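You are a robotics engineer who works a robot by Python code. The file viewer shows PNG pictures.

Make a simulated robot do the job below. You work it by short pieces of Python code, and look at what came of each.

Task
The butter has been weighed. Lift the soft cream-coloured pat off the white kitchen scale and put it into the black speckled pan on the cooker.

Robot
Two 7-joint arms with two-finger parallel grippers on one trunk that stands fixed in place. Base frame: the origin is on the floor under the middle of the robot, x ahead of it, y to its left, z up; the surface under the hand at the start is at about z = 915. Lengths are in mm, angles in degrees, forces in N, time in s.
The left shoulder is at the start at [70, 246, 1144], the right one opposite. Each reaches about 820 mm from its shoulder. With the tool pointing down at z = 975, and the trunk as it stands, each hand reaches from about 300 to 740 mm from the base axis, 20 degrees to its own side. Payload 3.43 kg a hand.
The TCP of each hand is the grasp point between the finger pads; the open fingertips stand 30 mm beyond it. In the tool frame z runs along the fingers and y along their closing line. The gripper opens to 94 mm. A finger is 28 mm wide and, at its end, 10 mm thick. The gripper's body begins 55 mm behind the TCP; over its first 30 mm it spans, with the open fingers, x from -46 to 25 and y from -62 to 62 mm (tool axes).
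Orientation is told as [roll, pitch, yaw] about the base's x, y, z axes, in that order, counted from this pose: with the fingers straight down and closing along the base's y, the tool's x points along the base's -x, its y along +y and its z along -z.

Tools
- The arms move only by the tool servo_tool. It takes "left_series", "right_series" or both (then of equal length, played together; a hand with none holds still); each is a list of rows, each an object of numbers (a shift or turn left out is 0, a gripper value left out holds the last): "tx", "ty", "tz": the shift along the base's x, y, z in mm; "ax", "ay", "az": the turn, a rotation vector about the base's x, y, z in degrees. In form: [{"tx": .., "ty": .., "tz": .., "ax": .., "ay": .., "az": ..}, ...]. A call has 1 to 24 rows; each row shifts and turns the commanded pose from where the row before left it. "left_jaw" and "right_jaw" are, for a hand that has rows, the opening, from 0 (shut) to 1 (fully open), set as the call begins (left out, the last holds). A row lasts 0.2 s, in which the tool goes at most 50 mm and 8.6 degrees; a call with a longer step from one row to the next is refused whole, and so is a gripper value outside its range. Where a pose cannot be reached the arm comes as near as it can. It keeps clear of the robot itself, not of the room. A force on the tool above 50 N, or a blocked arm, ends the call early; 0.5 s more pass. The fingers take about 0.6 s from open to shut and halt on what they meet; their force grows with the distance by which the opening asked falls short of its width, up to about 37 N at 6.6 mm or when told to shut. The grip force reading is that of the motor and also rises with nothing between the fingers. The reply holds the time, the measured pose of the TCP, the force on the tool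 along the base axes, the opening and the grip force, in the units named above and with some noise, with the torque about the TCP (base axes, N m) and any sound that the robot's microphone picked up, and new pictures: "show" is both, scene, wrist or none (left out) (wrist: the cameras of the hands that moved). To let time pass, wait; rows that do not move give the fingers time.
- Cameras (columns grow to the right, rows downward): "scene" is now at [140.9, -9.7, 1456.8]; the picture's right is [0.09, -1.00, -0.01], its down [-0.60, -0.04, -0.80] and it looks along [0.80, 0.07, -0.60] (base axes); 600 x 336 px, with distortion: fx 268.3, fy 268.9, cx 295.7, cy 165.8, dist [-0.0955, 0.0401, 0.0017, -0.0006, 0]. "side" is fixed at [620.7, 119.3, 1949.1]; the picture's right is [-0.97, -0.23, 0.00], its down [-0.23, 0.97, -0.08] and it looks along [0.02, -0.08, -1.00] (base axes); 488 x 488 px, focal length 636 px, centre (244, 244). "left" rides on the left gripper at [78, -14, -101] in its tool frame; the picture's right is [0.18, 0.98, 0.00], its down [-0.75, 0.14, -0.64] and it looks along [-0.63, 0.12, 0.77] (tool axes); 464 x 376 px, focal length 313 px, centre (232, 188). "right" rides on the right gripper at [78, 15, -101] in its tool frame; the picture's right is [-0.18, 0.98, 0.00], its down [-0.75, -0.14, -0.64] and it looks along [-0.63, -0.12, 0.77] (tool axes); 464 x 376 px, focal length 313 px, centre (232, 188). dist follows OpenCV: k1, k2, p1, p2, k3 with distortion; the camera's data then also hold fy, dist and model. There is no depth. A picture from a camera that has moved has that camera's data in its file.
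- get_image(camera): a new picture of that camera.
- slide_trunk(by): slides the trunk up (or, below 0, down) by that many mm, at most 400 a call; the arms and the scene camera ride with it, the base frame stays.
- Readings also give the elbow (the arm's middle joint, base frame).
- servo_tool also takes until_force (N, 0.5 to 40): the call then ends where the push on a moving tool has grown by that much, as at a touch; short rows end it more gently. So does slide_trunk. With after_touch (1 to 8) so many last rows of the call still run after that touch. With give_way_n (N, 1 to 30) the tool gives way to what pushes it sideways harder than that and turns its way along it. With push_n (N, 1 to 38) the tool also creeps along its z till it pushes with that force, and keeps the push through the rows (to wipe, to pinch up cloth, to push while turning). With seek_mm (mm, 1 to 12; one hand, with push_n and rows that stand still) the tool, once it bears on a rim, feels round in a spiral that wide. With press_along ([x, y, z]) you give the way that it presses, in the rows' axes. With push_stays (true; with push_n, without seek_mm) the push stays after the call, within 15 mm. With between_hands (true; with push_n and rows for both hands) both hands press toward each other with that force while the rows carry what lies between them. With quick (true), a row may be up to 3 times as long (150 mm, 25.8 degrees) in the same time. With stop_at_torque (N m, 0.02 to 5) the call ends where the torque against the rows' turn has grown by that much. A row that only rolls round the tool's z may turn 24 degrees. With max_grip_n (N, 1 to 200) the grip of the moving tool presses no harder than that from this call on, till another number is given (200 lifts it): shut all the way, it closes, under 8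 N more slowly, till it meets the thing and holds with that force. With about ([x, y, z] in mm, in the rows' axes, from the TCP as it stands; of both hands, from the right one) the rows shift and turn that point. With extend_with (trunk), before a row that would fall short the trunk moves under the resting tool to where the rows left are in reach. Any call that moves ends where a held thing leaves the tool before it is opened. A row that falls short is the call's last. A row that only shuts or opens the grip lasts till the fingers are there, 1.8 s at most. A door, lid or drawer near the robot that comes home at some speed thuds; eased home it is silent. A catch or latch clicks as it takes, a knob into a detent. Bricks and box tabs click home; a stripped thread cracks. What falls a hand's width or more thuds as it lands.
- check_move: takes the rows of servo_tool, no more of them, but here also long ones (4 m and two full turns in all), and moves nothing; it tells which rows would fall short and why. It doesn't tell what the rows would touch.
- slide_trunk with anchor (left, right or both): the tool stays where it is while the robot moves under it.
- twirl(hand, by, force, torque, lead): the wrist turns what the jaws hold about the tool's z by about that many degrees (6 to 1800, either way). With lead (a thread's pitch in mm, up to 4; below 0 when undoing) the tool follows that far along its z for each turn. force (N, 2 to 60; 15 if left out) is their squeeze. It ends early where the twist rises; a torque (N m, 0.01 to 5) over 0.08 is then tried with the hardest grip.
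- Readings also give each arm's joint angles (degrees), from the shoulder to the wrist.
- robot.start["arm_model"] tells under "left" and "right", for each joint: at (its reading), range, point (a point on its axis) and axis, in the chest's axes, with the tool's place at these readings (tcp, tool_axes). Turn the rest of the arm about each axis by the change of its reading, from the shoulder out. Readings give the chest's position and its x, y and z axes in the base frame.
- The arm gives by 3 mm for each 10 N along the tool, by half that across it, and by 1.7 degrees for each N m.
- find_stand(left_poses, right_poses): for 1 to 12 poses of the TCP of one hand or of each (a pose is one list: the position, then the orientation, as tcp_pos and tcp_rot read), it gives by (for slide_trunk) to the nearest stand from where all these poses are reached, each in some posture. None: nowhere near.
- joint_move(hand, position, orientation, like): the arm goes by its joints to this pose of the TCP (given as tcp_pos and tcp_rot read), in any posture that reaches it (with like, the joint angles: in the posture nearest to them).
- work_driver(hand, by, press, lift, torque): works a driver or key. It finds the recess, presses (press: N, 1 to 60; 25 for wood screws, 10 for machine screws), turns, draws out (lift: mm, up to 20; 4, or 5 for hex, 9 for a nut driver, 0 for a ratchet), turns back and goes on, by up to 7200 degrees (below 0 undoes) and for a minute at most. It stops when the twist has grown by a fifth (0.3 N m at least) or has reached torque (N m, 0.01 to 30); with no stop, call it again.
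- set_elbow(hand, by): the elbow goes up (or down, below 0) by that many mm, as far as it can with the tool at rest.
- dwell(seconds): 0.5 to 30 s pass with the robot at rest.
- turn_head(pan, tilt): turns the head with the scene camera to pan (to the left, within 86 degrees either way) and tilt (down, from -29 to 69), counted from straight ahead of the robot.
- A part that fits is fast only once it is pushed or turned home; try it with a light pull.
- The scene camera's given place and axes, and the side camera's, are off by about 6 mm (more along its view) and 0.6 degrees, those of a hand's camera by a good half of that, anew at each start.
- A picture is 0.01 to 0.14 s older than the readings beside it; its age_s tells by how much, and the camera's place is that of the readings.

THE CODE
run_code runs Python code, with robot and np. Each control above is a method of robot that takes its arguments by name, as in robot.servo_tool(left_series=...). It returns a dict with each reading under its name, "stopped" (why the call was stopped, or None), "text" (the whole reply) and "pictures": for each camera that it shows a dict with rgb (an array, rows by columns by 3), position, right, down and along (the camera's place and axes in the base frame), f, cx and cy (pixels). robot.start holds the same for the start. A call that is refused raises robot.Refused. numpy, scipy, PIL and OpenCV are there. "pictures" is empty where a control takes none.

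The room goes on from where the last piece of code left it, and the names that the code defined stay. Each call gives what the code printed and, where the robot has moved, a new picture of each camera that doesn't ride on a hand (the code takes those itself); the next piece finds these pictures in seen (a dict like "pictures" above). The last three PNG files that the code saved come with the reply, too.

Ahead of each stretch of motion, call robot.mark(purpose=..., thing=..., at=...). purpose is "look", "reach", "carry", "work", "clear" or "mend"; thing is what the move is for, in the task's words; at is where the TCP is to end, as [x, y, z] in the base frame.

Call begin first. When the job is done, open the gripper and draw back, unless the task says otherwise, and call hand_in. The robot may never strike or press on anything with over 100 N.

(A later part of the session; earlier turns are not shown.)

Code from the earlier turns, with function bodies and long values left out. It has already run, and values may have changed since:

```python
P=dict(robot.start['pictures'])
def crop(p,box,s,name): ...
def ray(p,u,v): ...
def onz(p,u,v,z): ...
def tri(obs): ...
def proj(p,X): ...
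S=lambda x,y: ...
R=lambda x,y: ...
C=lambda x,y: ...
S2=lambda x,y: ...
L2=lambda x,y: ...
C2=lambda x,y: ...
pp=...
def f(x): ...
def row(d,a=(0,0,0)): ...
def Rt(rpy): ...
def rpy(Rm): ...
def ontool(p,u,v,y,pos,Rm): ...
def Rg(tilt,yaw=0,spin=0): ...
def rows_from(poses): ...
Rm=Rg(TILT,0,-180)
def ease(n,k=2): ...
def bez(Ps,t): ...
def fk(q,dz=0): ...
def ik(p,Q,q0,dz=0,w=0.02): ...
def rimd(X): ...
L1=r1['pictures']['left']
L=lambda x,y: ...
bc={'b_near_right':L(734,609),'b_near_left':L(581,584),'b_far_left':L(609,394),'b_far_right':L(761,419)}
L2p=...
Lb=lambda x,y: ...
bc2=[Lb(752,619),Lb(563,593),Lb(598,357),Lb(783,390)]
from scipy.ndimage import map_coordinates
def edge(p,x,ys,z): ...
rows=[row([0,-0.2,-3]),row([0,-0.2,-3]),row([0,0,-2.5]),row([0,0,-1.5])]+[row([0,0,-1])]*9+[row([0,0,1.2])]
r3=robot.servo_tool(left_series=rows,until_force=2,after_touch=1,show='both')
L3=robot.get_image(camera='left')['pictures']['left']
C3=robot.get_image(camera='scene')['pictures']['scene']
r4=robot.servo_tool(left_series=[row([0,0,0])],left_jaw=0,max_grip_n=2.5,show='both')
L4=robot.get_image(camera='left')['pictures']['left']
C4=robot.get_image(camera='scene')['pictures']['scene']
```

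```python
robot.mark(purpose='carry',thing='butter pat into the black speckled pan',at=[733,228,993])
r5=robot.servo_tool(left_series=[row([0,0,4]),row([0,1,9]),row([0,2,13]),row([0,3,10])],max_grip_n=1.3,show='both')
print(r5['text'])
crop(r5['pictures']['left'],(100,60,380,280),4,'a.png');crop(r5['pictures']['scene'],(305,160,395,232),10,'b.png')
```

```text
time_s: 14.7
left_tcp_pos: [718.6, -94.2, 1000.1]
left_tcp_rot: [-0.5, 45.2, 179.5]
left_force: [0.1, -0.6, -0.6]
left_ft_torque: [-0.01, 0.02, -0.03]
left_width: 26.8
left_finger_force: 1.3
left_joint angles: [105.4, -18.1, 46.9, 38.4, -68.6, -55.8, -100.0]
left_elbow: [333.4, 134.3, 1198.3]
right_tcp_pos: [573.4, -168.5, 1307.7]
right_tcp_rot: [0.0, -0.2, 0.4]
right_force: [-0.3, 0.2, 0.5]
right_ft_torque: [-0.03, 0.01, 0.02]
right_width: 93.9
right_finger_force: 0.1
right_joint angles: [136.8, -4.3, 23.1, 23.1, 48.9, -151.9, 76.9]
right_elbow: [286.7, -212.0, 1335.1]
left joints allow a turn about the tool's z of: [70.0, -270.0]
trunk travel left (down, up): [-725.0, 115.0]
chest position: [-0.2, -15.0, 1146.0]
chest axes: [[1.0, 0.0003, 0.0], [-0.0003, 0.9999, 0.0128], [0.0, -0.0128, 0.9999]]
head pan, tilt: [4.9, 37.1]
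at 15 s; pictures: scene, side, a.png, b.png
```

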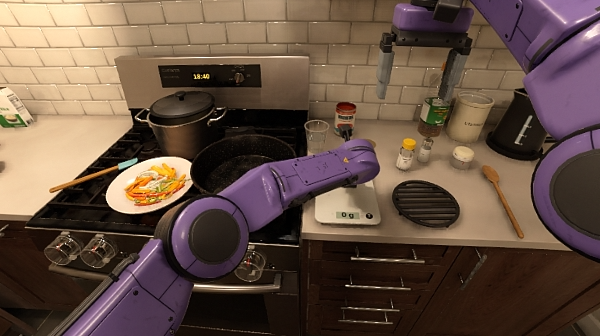

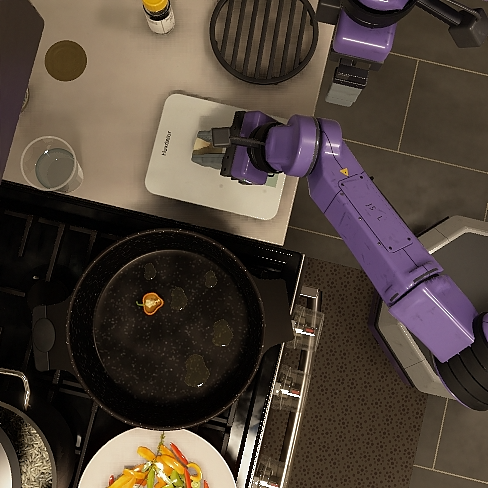

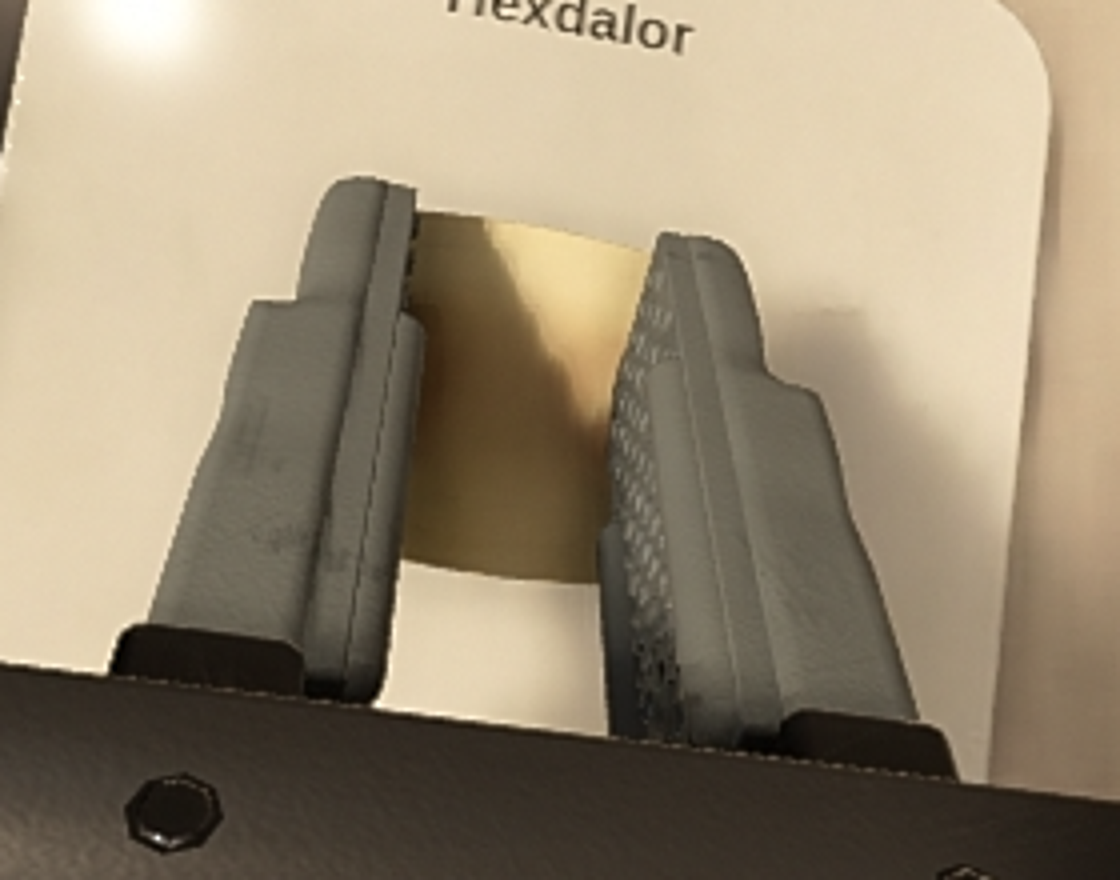

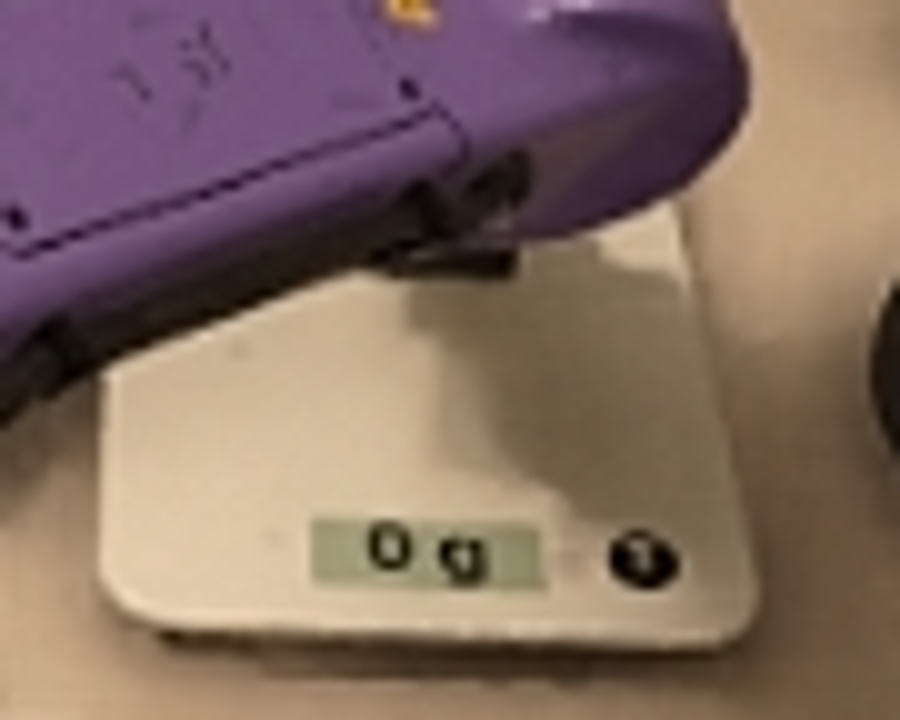

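```python
from scipy.interpolate import CubicSpline
def path(W,n,k=2):
    W=np.array(W,float);s=np.r_[0,np.cumsum(np.linalg.norm(np.diff(W,axis=0),axis=1))]
    return CubicSpline(s/s[-1],W,bc_type='natural')(np.r_[0,ease(n,k)])
p5=np.array(r5['left_tcp_pos'])
W=path([p5,[719,-68,1052],[720,-10,1088],[722,60,1097],[725,140,1090],[729,205,1060],[730,226,1014]],16,3)
body=[[a,b,30] for a in(-16,14) for b in(-25,25)]+[[-25,b,z] for b in(-62,0,62) for z in(-55,-85,-105)]+[[-46,b,z] for b in(-30,0,30) for z in(-55,-70,-85,-110)]
cl=[round(min(rimd(p+Rm@b) for b in body)) for p in W];print(cl)
rows=[row(d) for d in np.diff(W,axis=0)]
chk=robot.check_move(left_series=rows+[row([0,0,-30])]);print(chk['text'])
if 'every row' in chk['text'] and min(cl)>20:
    robot.mark(purpose='carry',thing='butter pat into the black speckled pan',at=[730,226,993])
    r6=robot.servo_tool(left_series=rows,show='both')
    print(r6['text'])
    L6=robot.get_image(camera='left')['pictures']['left']
    crop(L6,(0,0,464,376),3,'a.png')
```

```text
[83, 80, 76, 73, 73, 51, 35, 38, 37, 43, 63, 84, 90, 67, 47, 35, 30]
every row is in reach
time_s: 18.5
left_tcp_pos: [729.4, 229.3, 1014.8]
left_tcp_rot: [0.0, 45.4, 179.9]
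left_force: [-0.8, 0.7, -0.2]
left_ft_torque: [-0.02, -0.03, 0.01]
left_width: 26.8
left_finger_force: 1.1
left_joint angles: [120.1, 29.8, 41.0, 77.3, -84.5, -37.0, -114.3]
left_elbow: [305.1, 372.5, 1257.5]
right_tcp_pos: [573.5, -168.6, 1308.0]
right_tcp_rot: [0.0, -0.2, 0.4]
right_force: [-0.3, 1.5, 0.4]
right_ft_torque: [0.04, -0.02, 0.02]
right_width: 93.9
right_finger_force: 0.1
right_joint angles: [136.8, -4.2, 23.0, 23.2, 48.8, -151.9, 76.7]
right_elbow: [287.5, -214.9, 1335.0]
left joints allow a turn about the tool's z of: [60.0, -360.0]
trunk travel left (down, up): [-725.0, 115.0]
chest position: [0.7, -14.3, 1146.0]
chest axes: [[1.0, 0.0003, 0.0001], [-0.0003, 0.9999, 0.0117], [-0.0001, -0.0117, 0.9999]]
head pan, tilt: [4.9, 37.1]
at 18 s; pictures: scene, side, a.png
```

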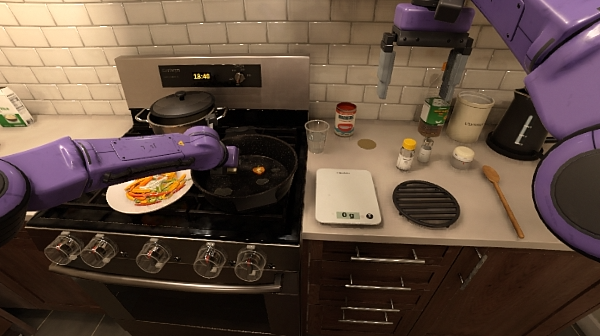

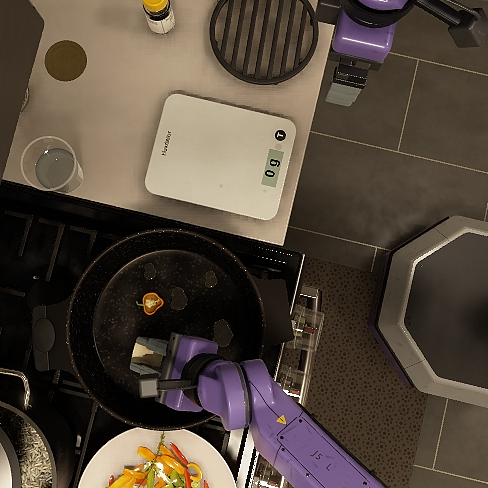

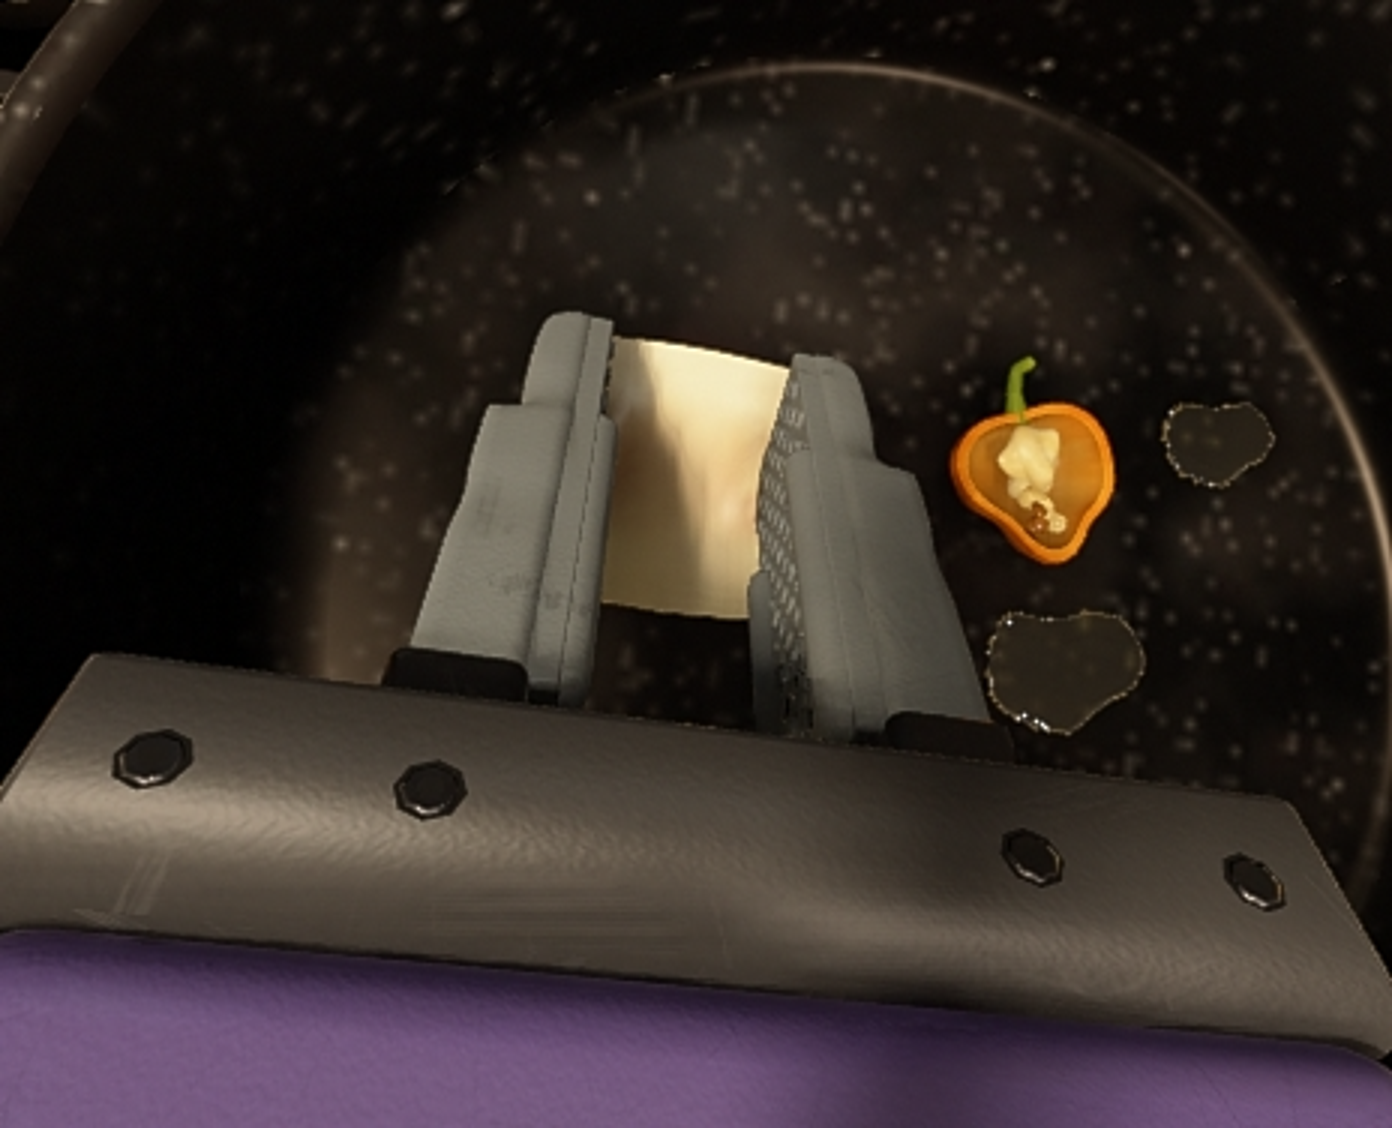

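```python
Lc=lambda x,y:(L6,x/3,y/3)
for k,o in {'pepper':Lc(1034,474),'oil_mid':Lc(1063,668),'oil4':Lc(1217,441)}.items():
    print(k,tri(pp[k]+[o]),[tri([a,o])[0] for a in pp[k]])
print([round(min(rimd(np.array(p)+Rm@b) for b in body)) for p in ([729.4,229.3,990],[731,222,990],[731,222,985])])
crop(seen['side'],(60,270,290,460),5,'a.png')
```

```text
pepper (array([755. , 157.1, 969.3]), [3.0, 6.4, 2.0, 2.3]) [array([755.7, 159.8, 974. ]), array([761.5, 149.6, 952.4]), array([756.9, 158.2, 970.2])]
oil_mid (array([718.4, 140.9, 957. ]), [2.5, 5.7, 2.0, 2.4]) [array([719.7, 143.1, 960.2]), array([721.3, 134.4, 944.2]), array([720.5, 142.1, 957.6])]
oil4 (array([772.9, 112.5, 960. ]), [0.5, 0.4, 0.3]) [array([772.8, 112.7, 960.2]), array([773.4, 112.3, 959.6])]
[17, 24, 20]
at 18 s; pictures: a.png
```

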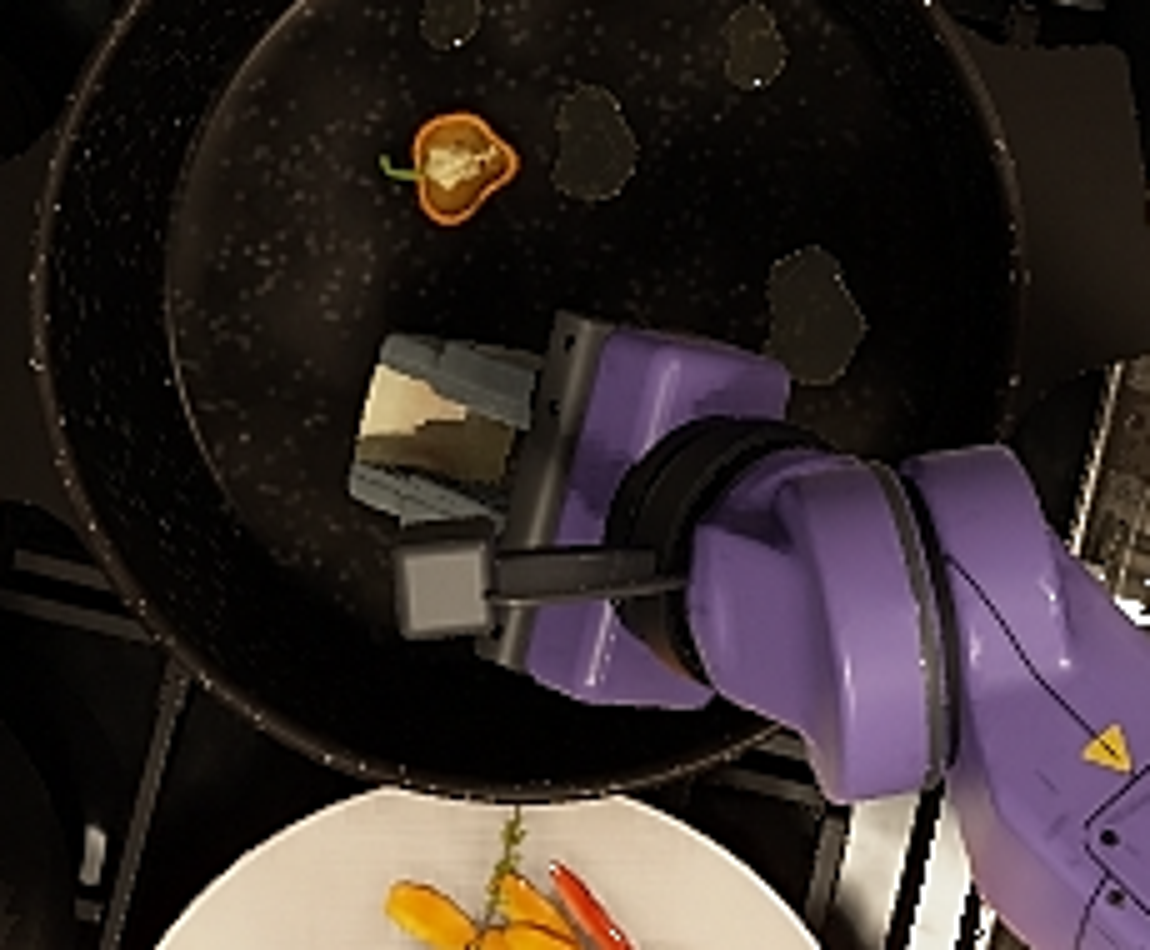

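```python
robot.mark(purpose='carry',thing='butter pat into the black speckled pan',at=[732,222,990])
rows=[row([0.6,-1.8,-4]),row([0.7,-2,-4.4]),row([0.7,-2,-4.4]),row([0.5,-1.2,-3.5]),row([0,-0.4,-2.4]),row([0,0,-1.5])]+[row([0,0,-1])]*14
r7=robot.servo_tool(left_series=rows,until_force=1.5,show='both')
print(r7['text'])
L7=robot.get_image(camera='left')['pictures']['left']
crop(L7,(0,0,464,376),3,'a.png')
```

```text
time_s: 22.3
left_tcp_pos: [732.1, 219.9, 988.2]
left_tcp_rot: [0.0, 45.4, 179.9]
left_force: [-0.4, 0.5, -0.3]
left_ft_torque: [0.04, -0.01, 0.0]
left_width: 26.8
left_finger_force: 0.8
left_joint angles: [117.7, 27.1, 39.1, 76.2, -88.2, -34.0, -110.2]
left_elbow: [317.3, 364.7, 1248.6]
right_tcp_pos: [573.2, -168.1, 1307.9]
right_tcp_rot: [0.0, -0.2, 0.4]
right_force: [-0.3, 0.8, 0.5]
right_ft_torque: [0.01, -0.02, -0.01]
right_width: 93.9
right_finger_force: 0.0
right_joint angles: [136.9, -4.2, 23.0, 23.5, 48.6, -151.5, 76.5]
right_elbow: [287.5, -214.9, 1335.0]
left joints allow a turn about the tool's z of: [60.0, -360.0]
trunk travel left (down, up): [-725.0, 115.0]
chest position: [0.7, -14.2, 1146.0]
chest axes: [[1.0, 0.0003, 0.0001], [-0.0003, 0.9999, 0.0117], [-0.0001, -0.0117, 0.9999]]
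head pan, tilt: [4.9, 37.1]
stopped in row 17 (left hand): the force on the tool changed by as much as was asked; the commanded pose now lies on the row's line, as far along as the tool got
at 22 s; pictures: scene, side, a.png
```

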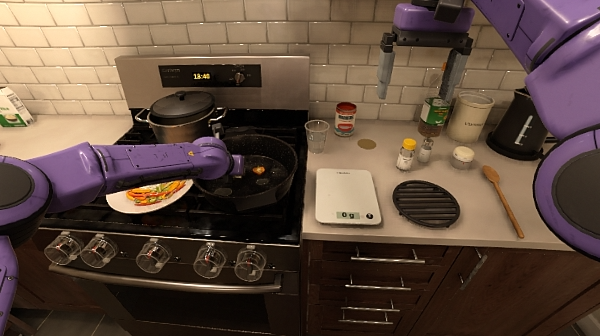

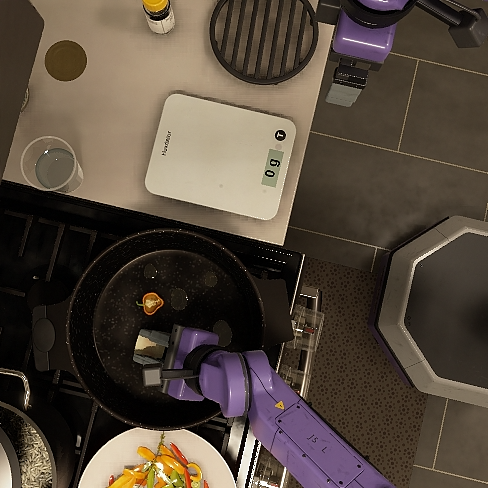

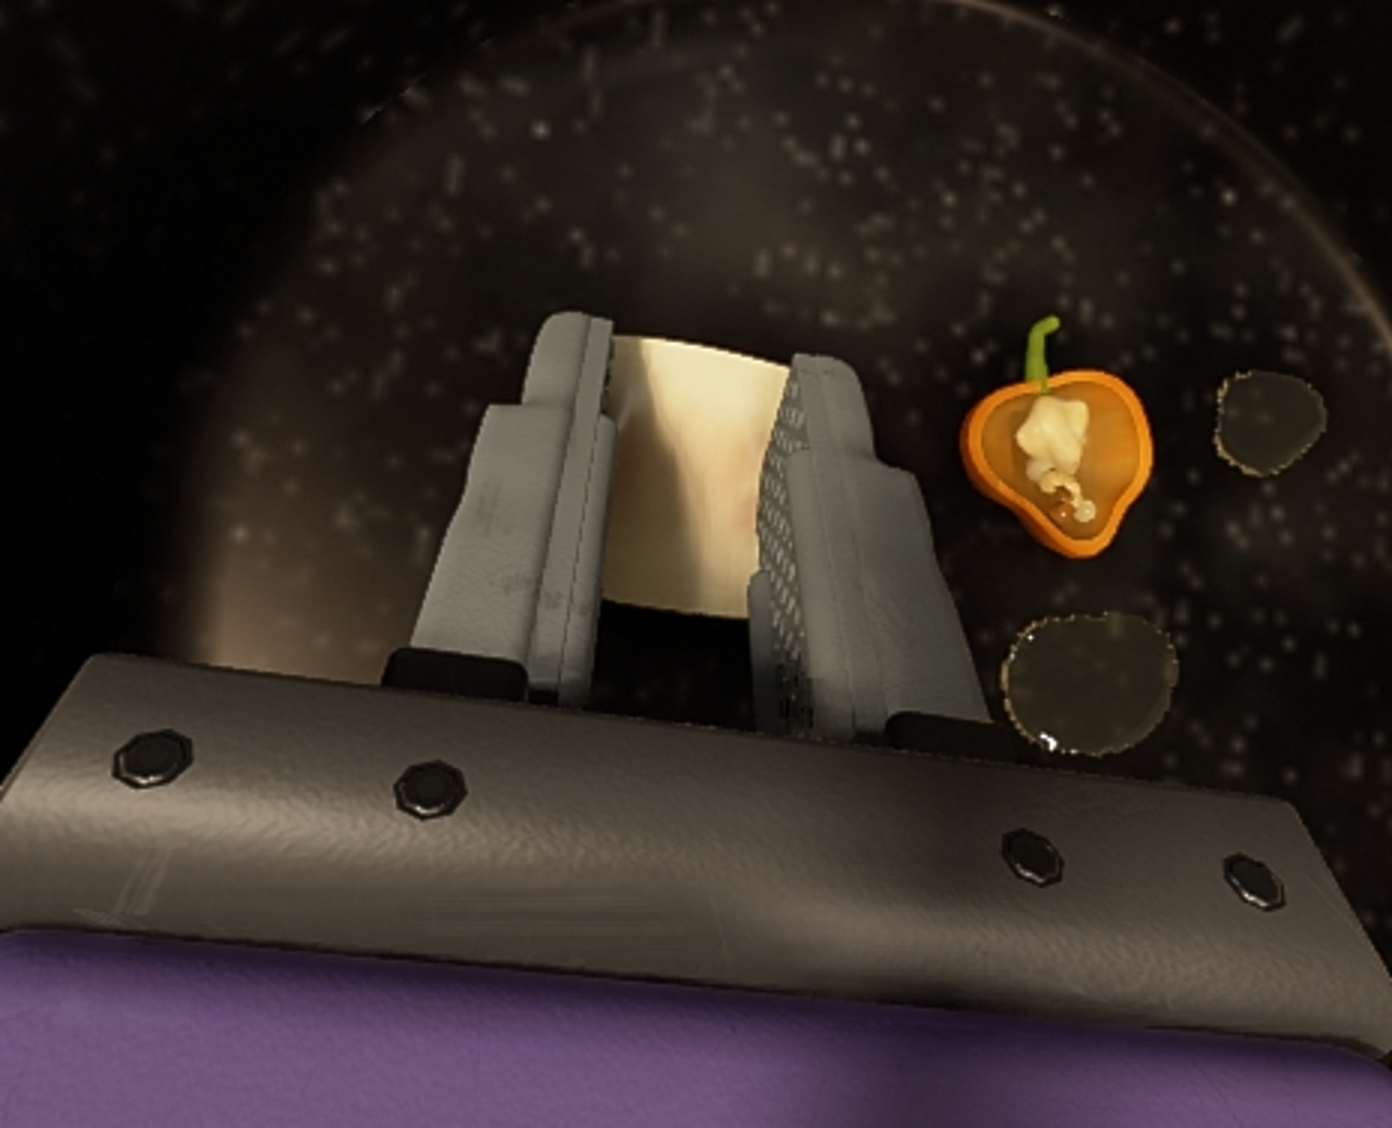

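```python
p7=np.array(r7['left_tcp_pos'])
W=path([p7,[728,220,1040],[690,228,1125],[610,245,1205]],12,3)
rows=[row(d) for d in np.diff(W,axis=0)]
print([round(min(rimd(p+Rm@b) for b in body)) for p in W])
chk=robot.check_move(left_series=rows);print(chk['text'])
robot.mark(purpose='clear',thing='butter pat in the pan',at=[610,245,1205])
r8=robot.servo_tool(left_series=[row([0,0,0])],left_jaw=0.52,show='wrist')
print(r8['left_width'],r8['left_force'],r8['stopped'])
crop(r8['pictures']['left'],(100,60,420,280),3,'a.png')
if r8['left_width']>45 and 'every row' in chk['text']:
    r9=robot.servo_tool(left_series=rows,show='both')
    print(r9['text'])
    crop(r9['pictures']['left'],(0,0,464,376),3,'b.png')
    crop(r9['pictures']['side'],(20,210,310,445),4,'c.png')
```

```text
[24, 27, 35, 43, 61, 76, 91, 101, 111, 123, 133, 141, 145]
every row is in reach
48.9 [0.9, 0.1, -0.2] None
time_s: 26.7
left_tcp_pos: [612.4, 242.8, 1203.2]
left_tcp_rot: [0.1, 45.6, 180.0]
left_force: [0.3, -0.2, -0.5]
left_ft_torque: [0.01, -0.04, 0.01]
left_width: 48.9
left_finger_force: 0.0
left_joint angles: [151.7, 45.2, 42.5, 99.8, -65.9, -61.8, -115.8]
left_elbow: [193.8, 437.7, 1327.7]
right_tcp_pos: [572.9, -168.6, 1308.1]
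right_tcp_rot: [0.0, -0.2, 0.4]
right_force: [0.1, 0.5, 0.6]
right_ft_torque: [-0.01, 0.0, 0.01]
right_width: 93.9
right_finger_force: 0.1
right_joint angles: [137.3, -4.0, 22.8, 24.2, 48.0, -150.6, 75.7]
right_elbow: [284.7, -216.5, 1335.5]
left joints allow a turn about the tool's z of: [60.0, -360.0]
trunk travel left (down, up): [-725.0, 115.0]
chest position: [0.5, -13.9, 1146.5]
chest axes: [[1.0, 0.0003, 0.0003], [-0.0003, 0.9999, 0.0113], [-0.0003, -0.0113, 0.9999]]
head pan, tilt: [4.9, 37.1]
Traceback (most recent call last):
  File "code18", line 15, in <module>
    crop(r9['pictures']['side'],(20,210,310,445),4,'c.png')
         ~~~~~~~~~~~~~~^^^^^^^^
KeyError: 'side'
at 27 s; pictures: scene, side, a.png, b.png
```

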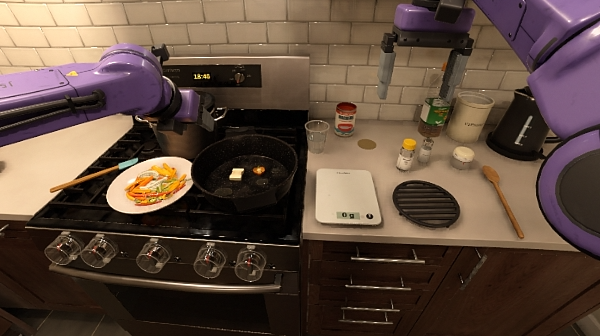

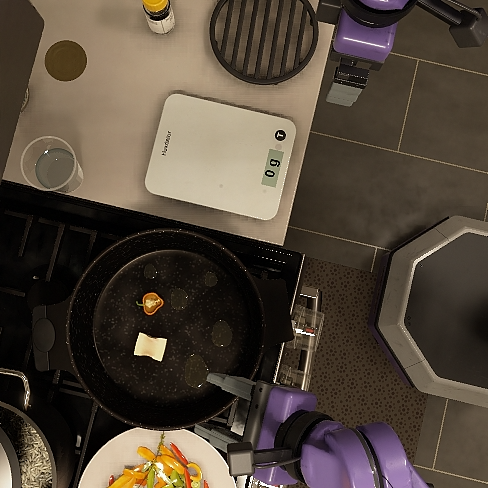

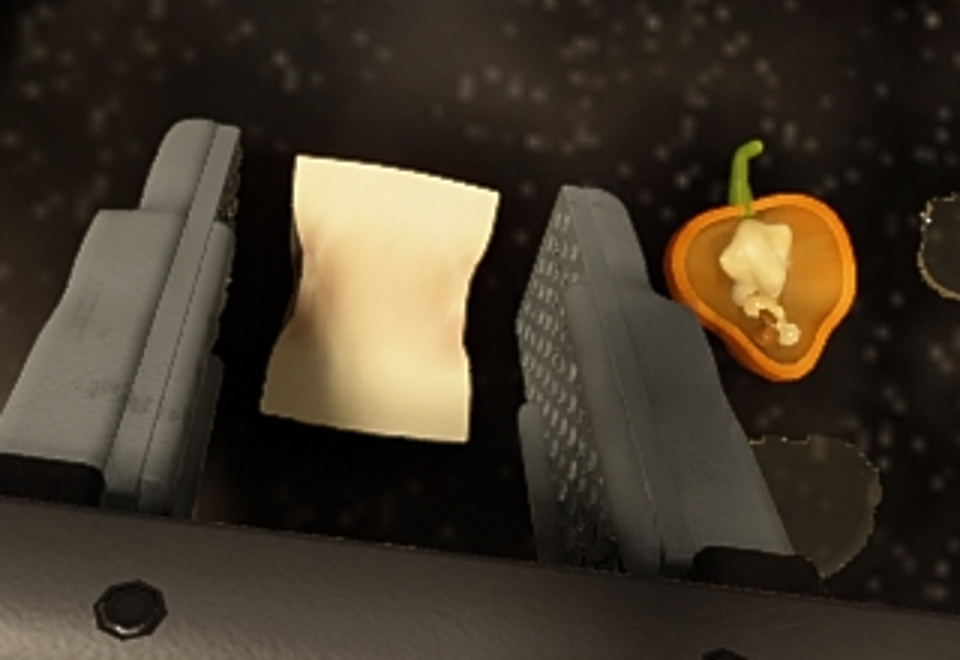

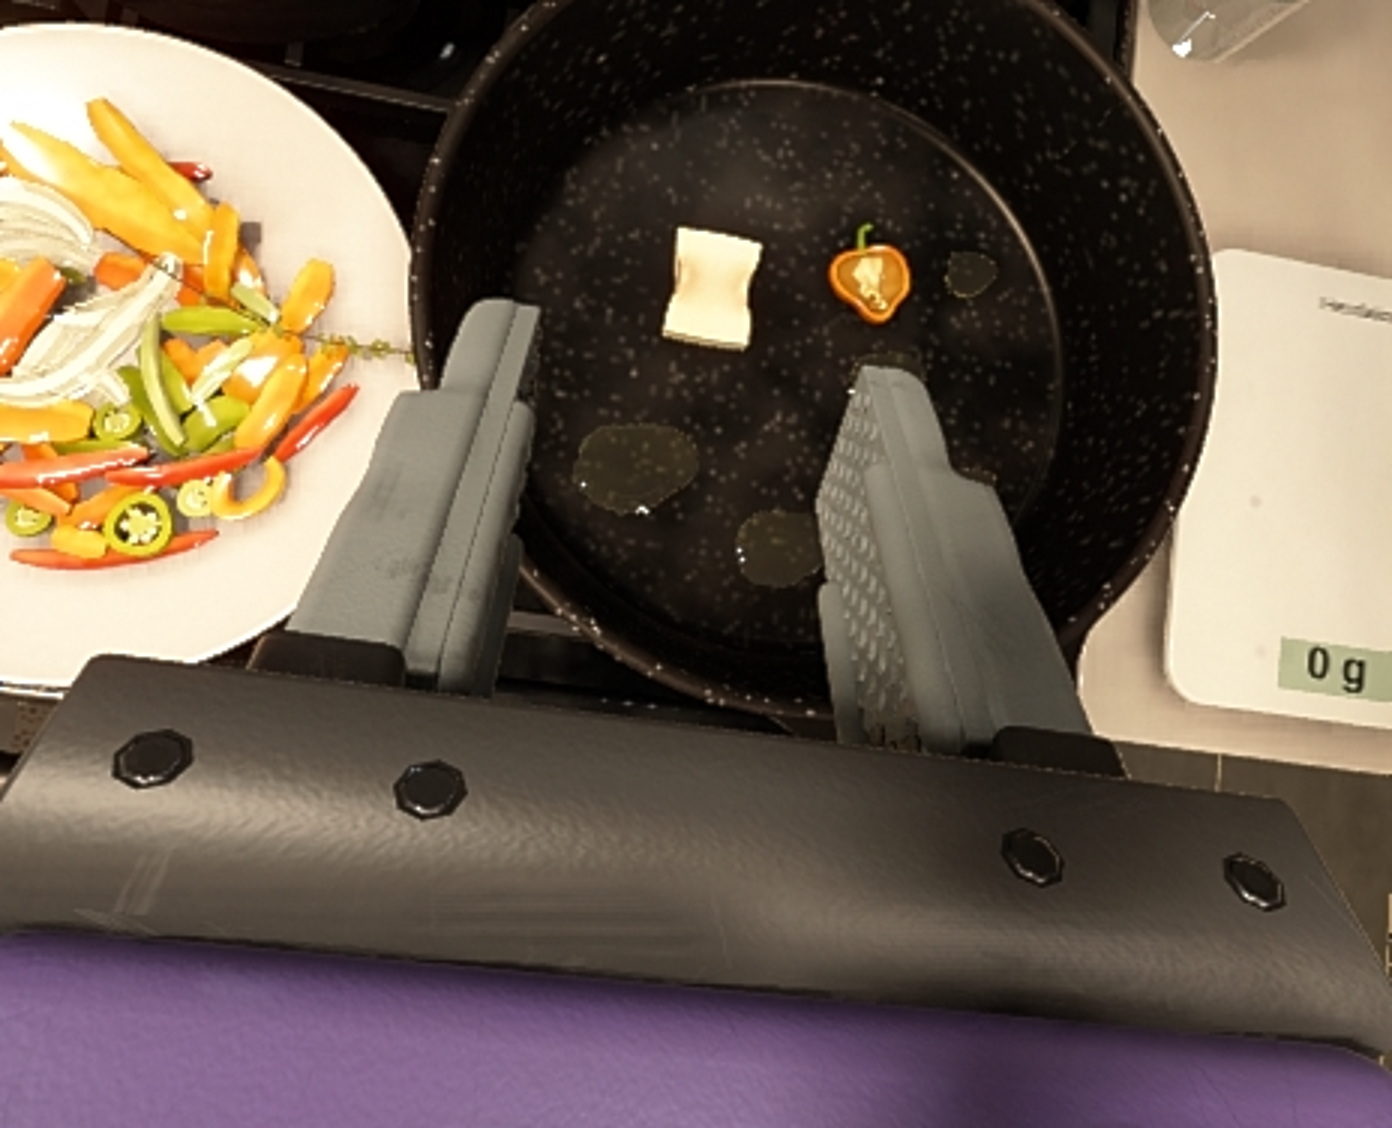

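Request:
hand_in()

```text
Handed in.
```

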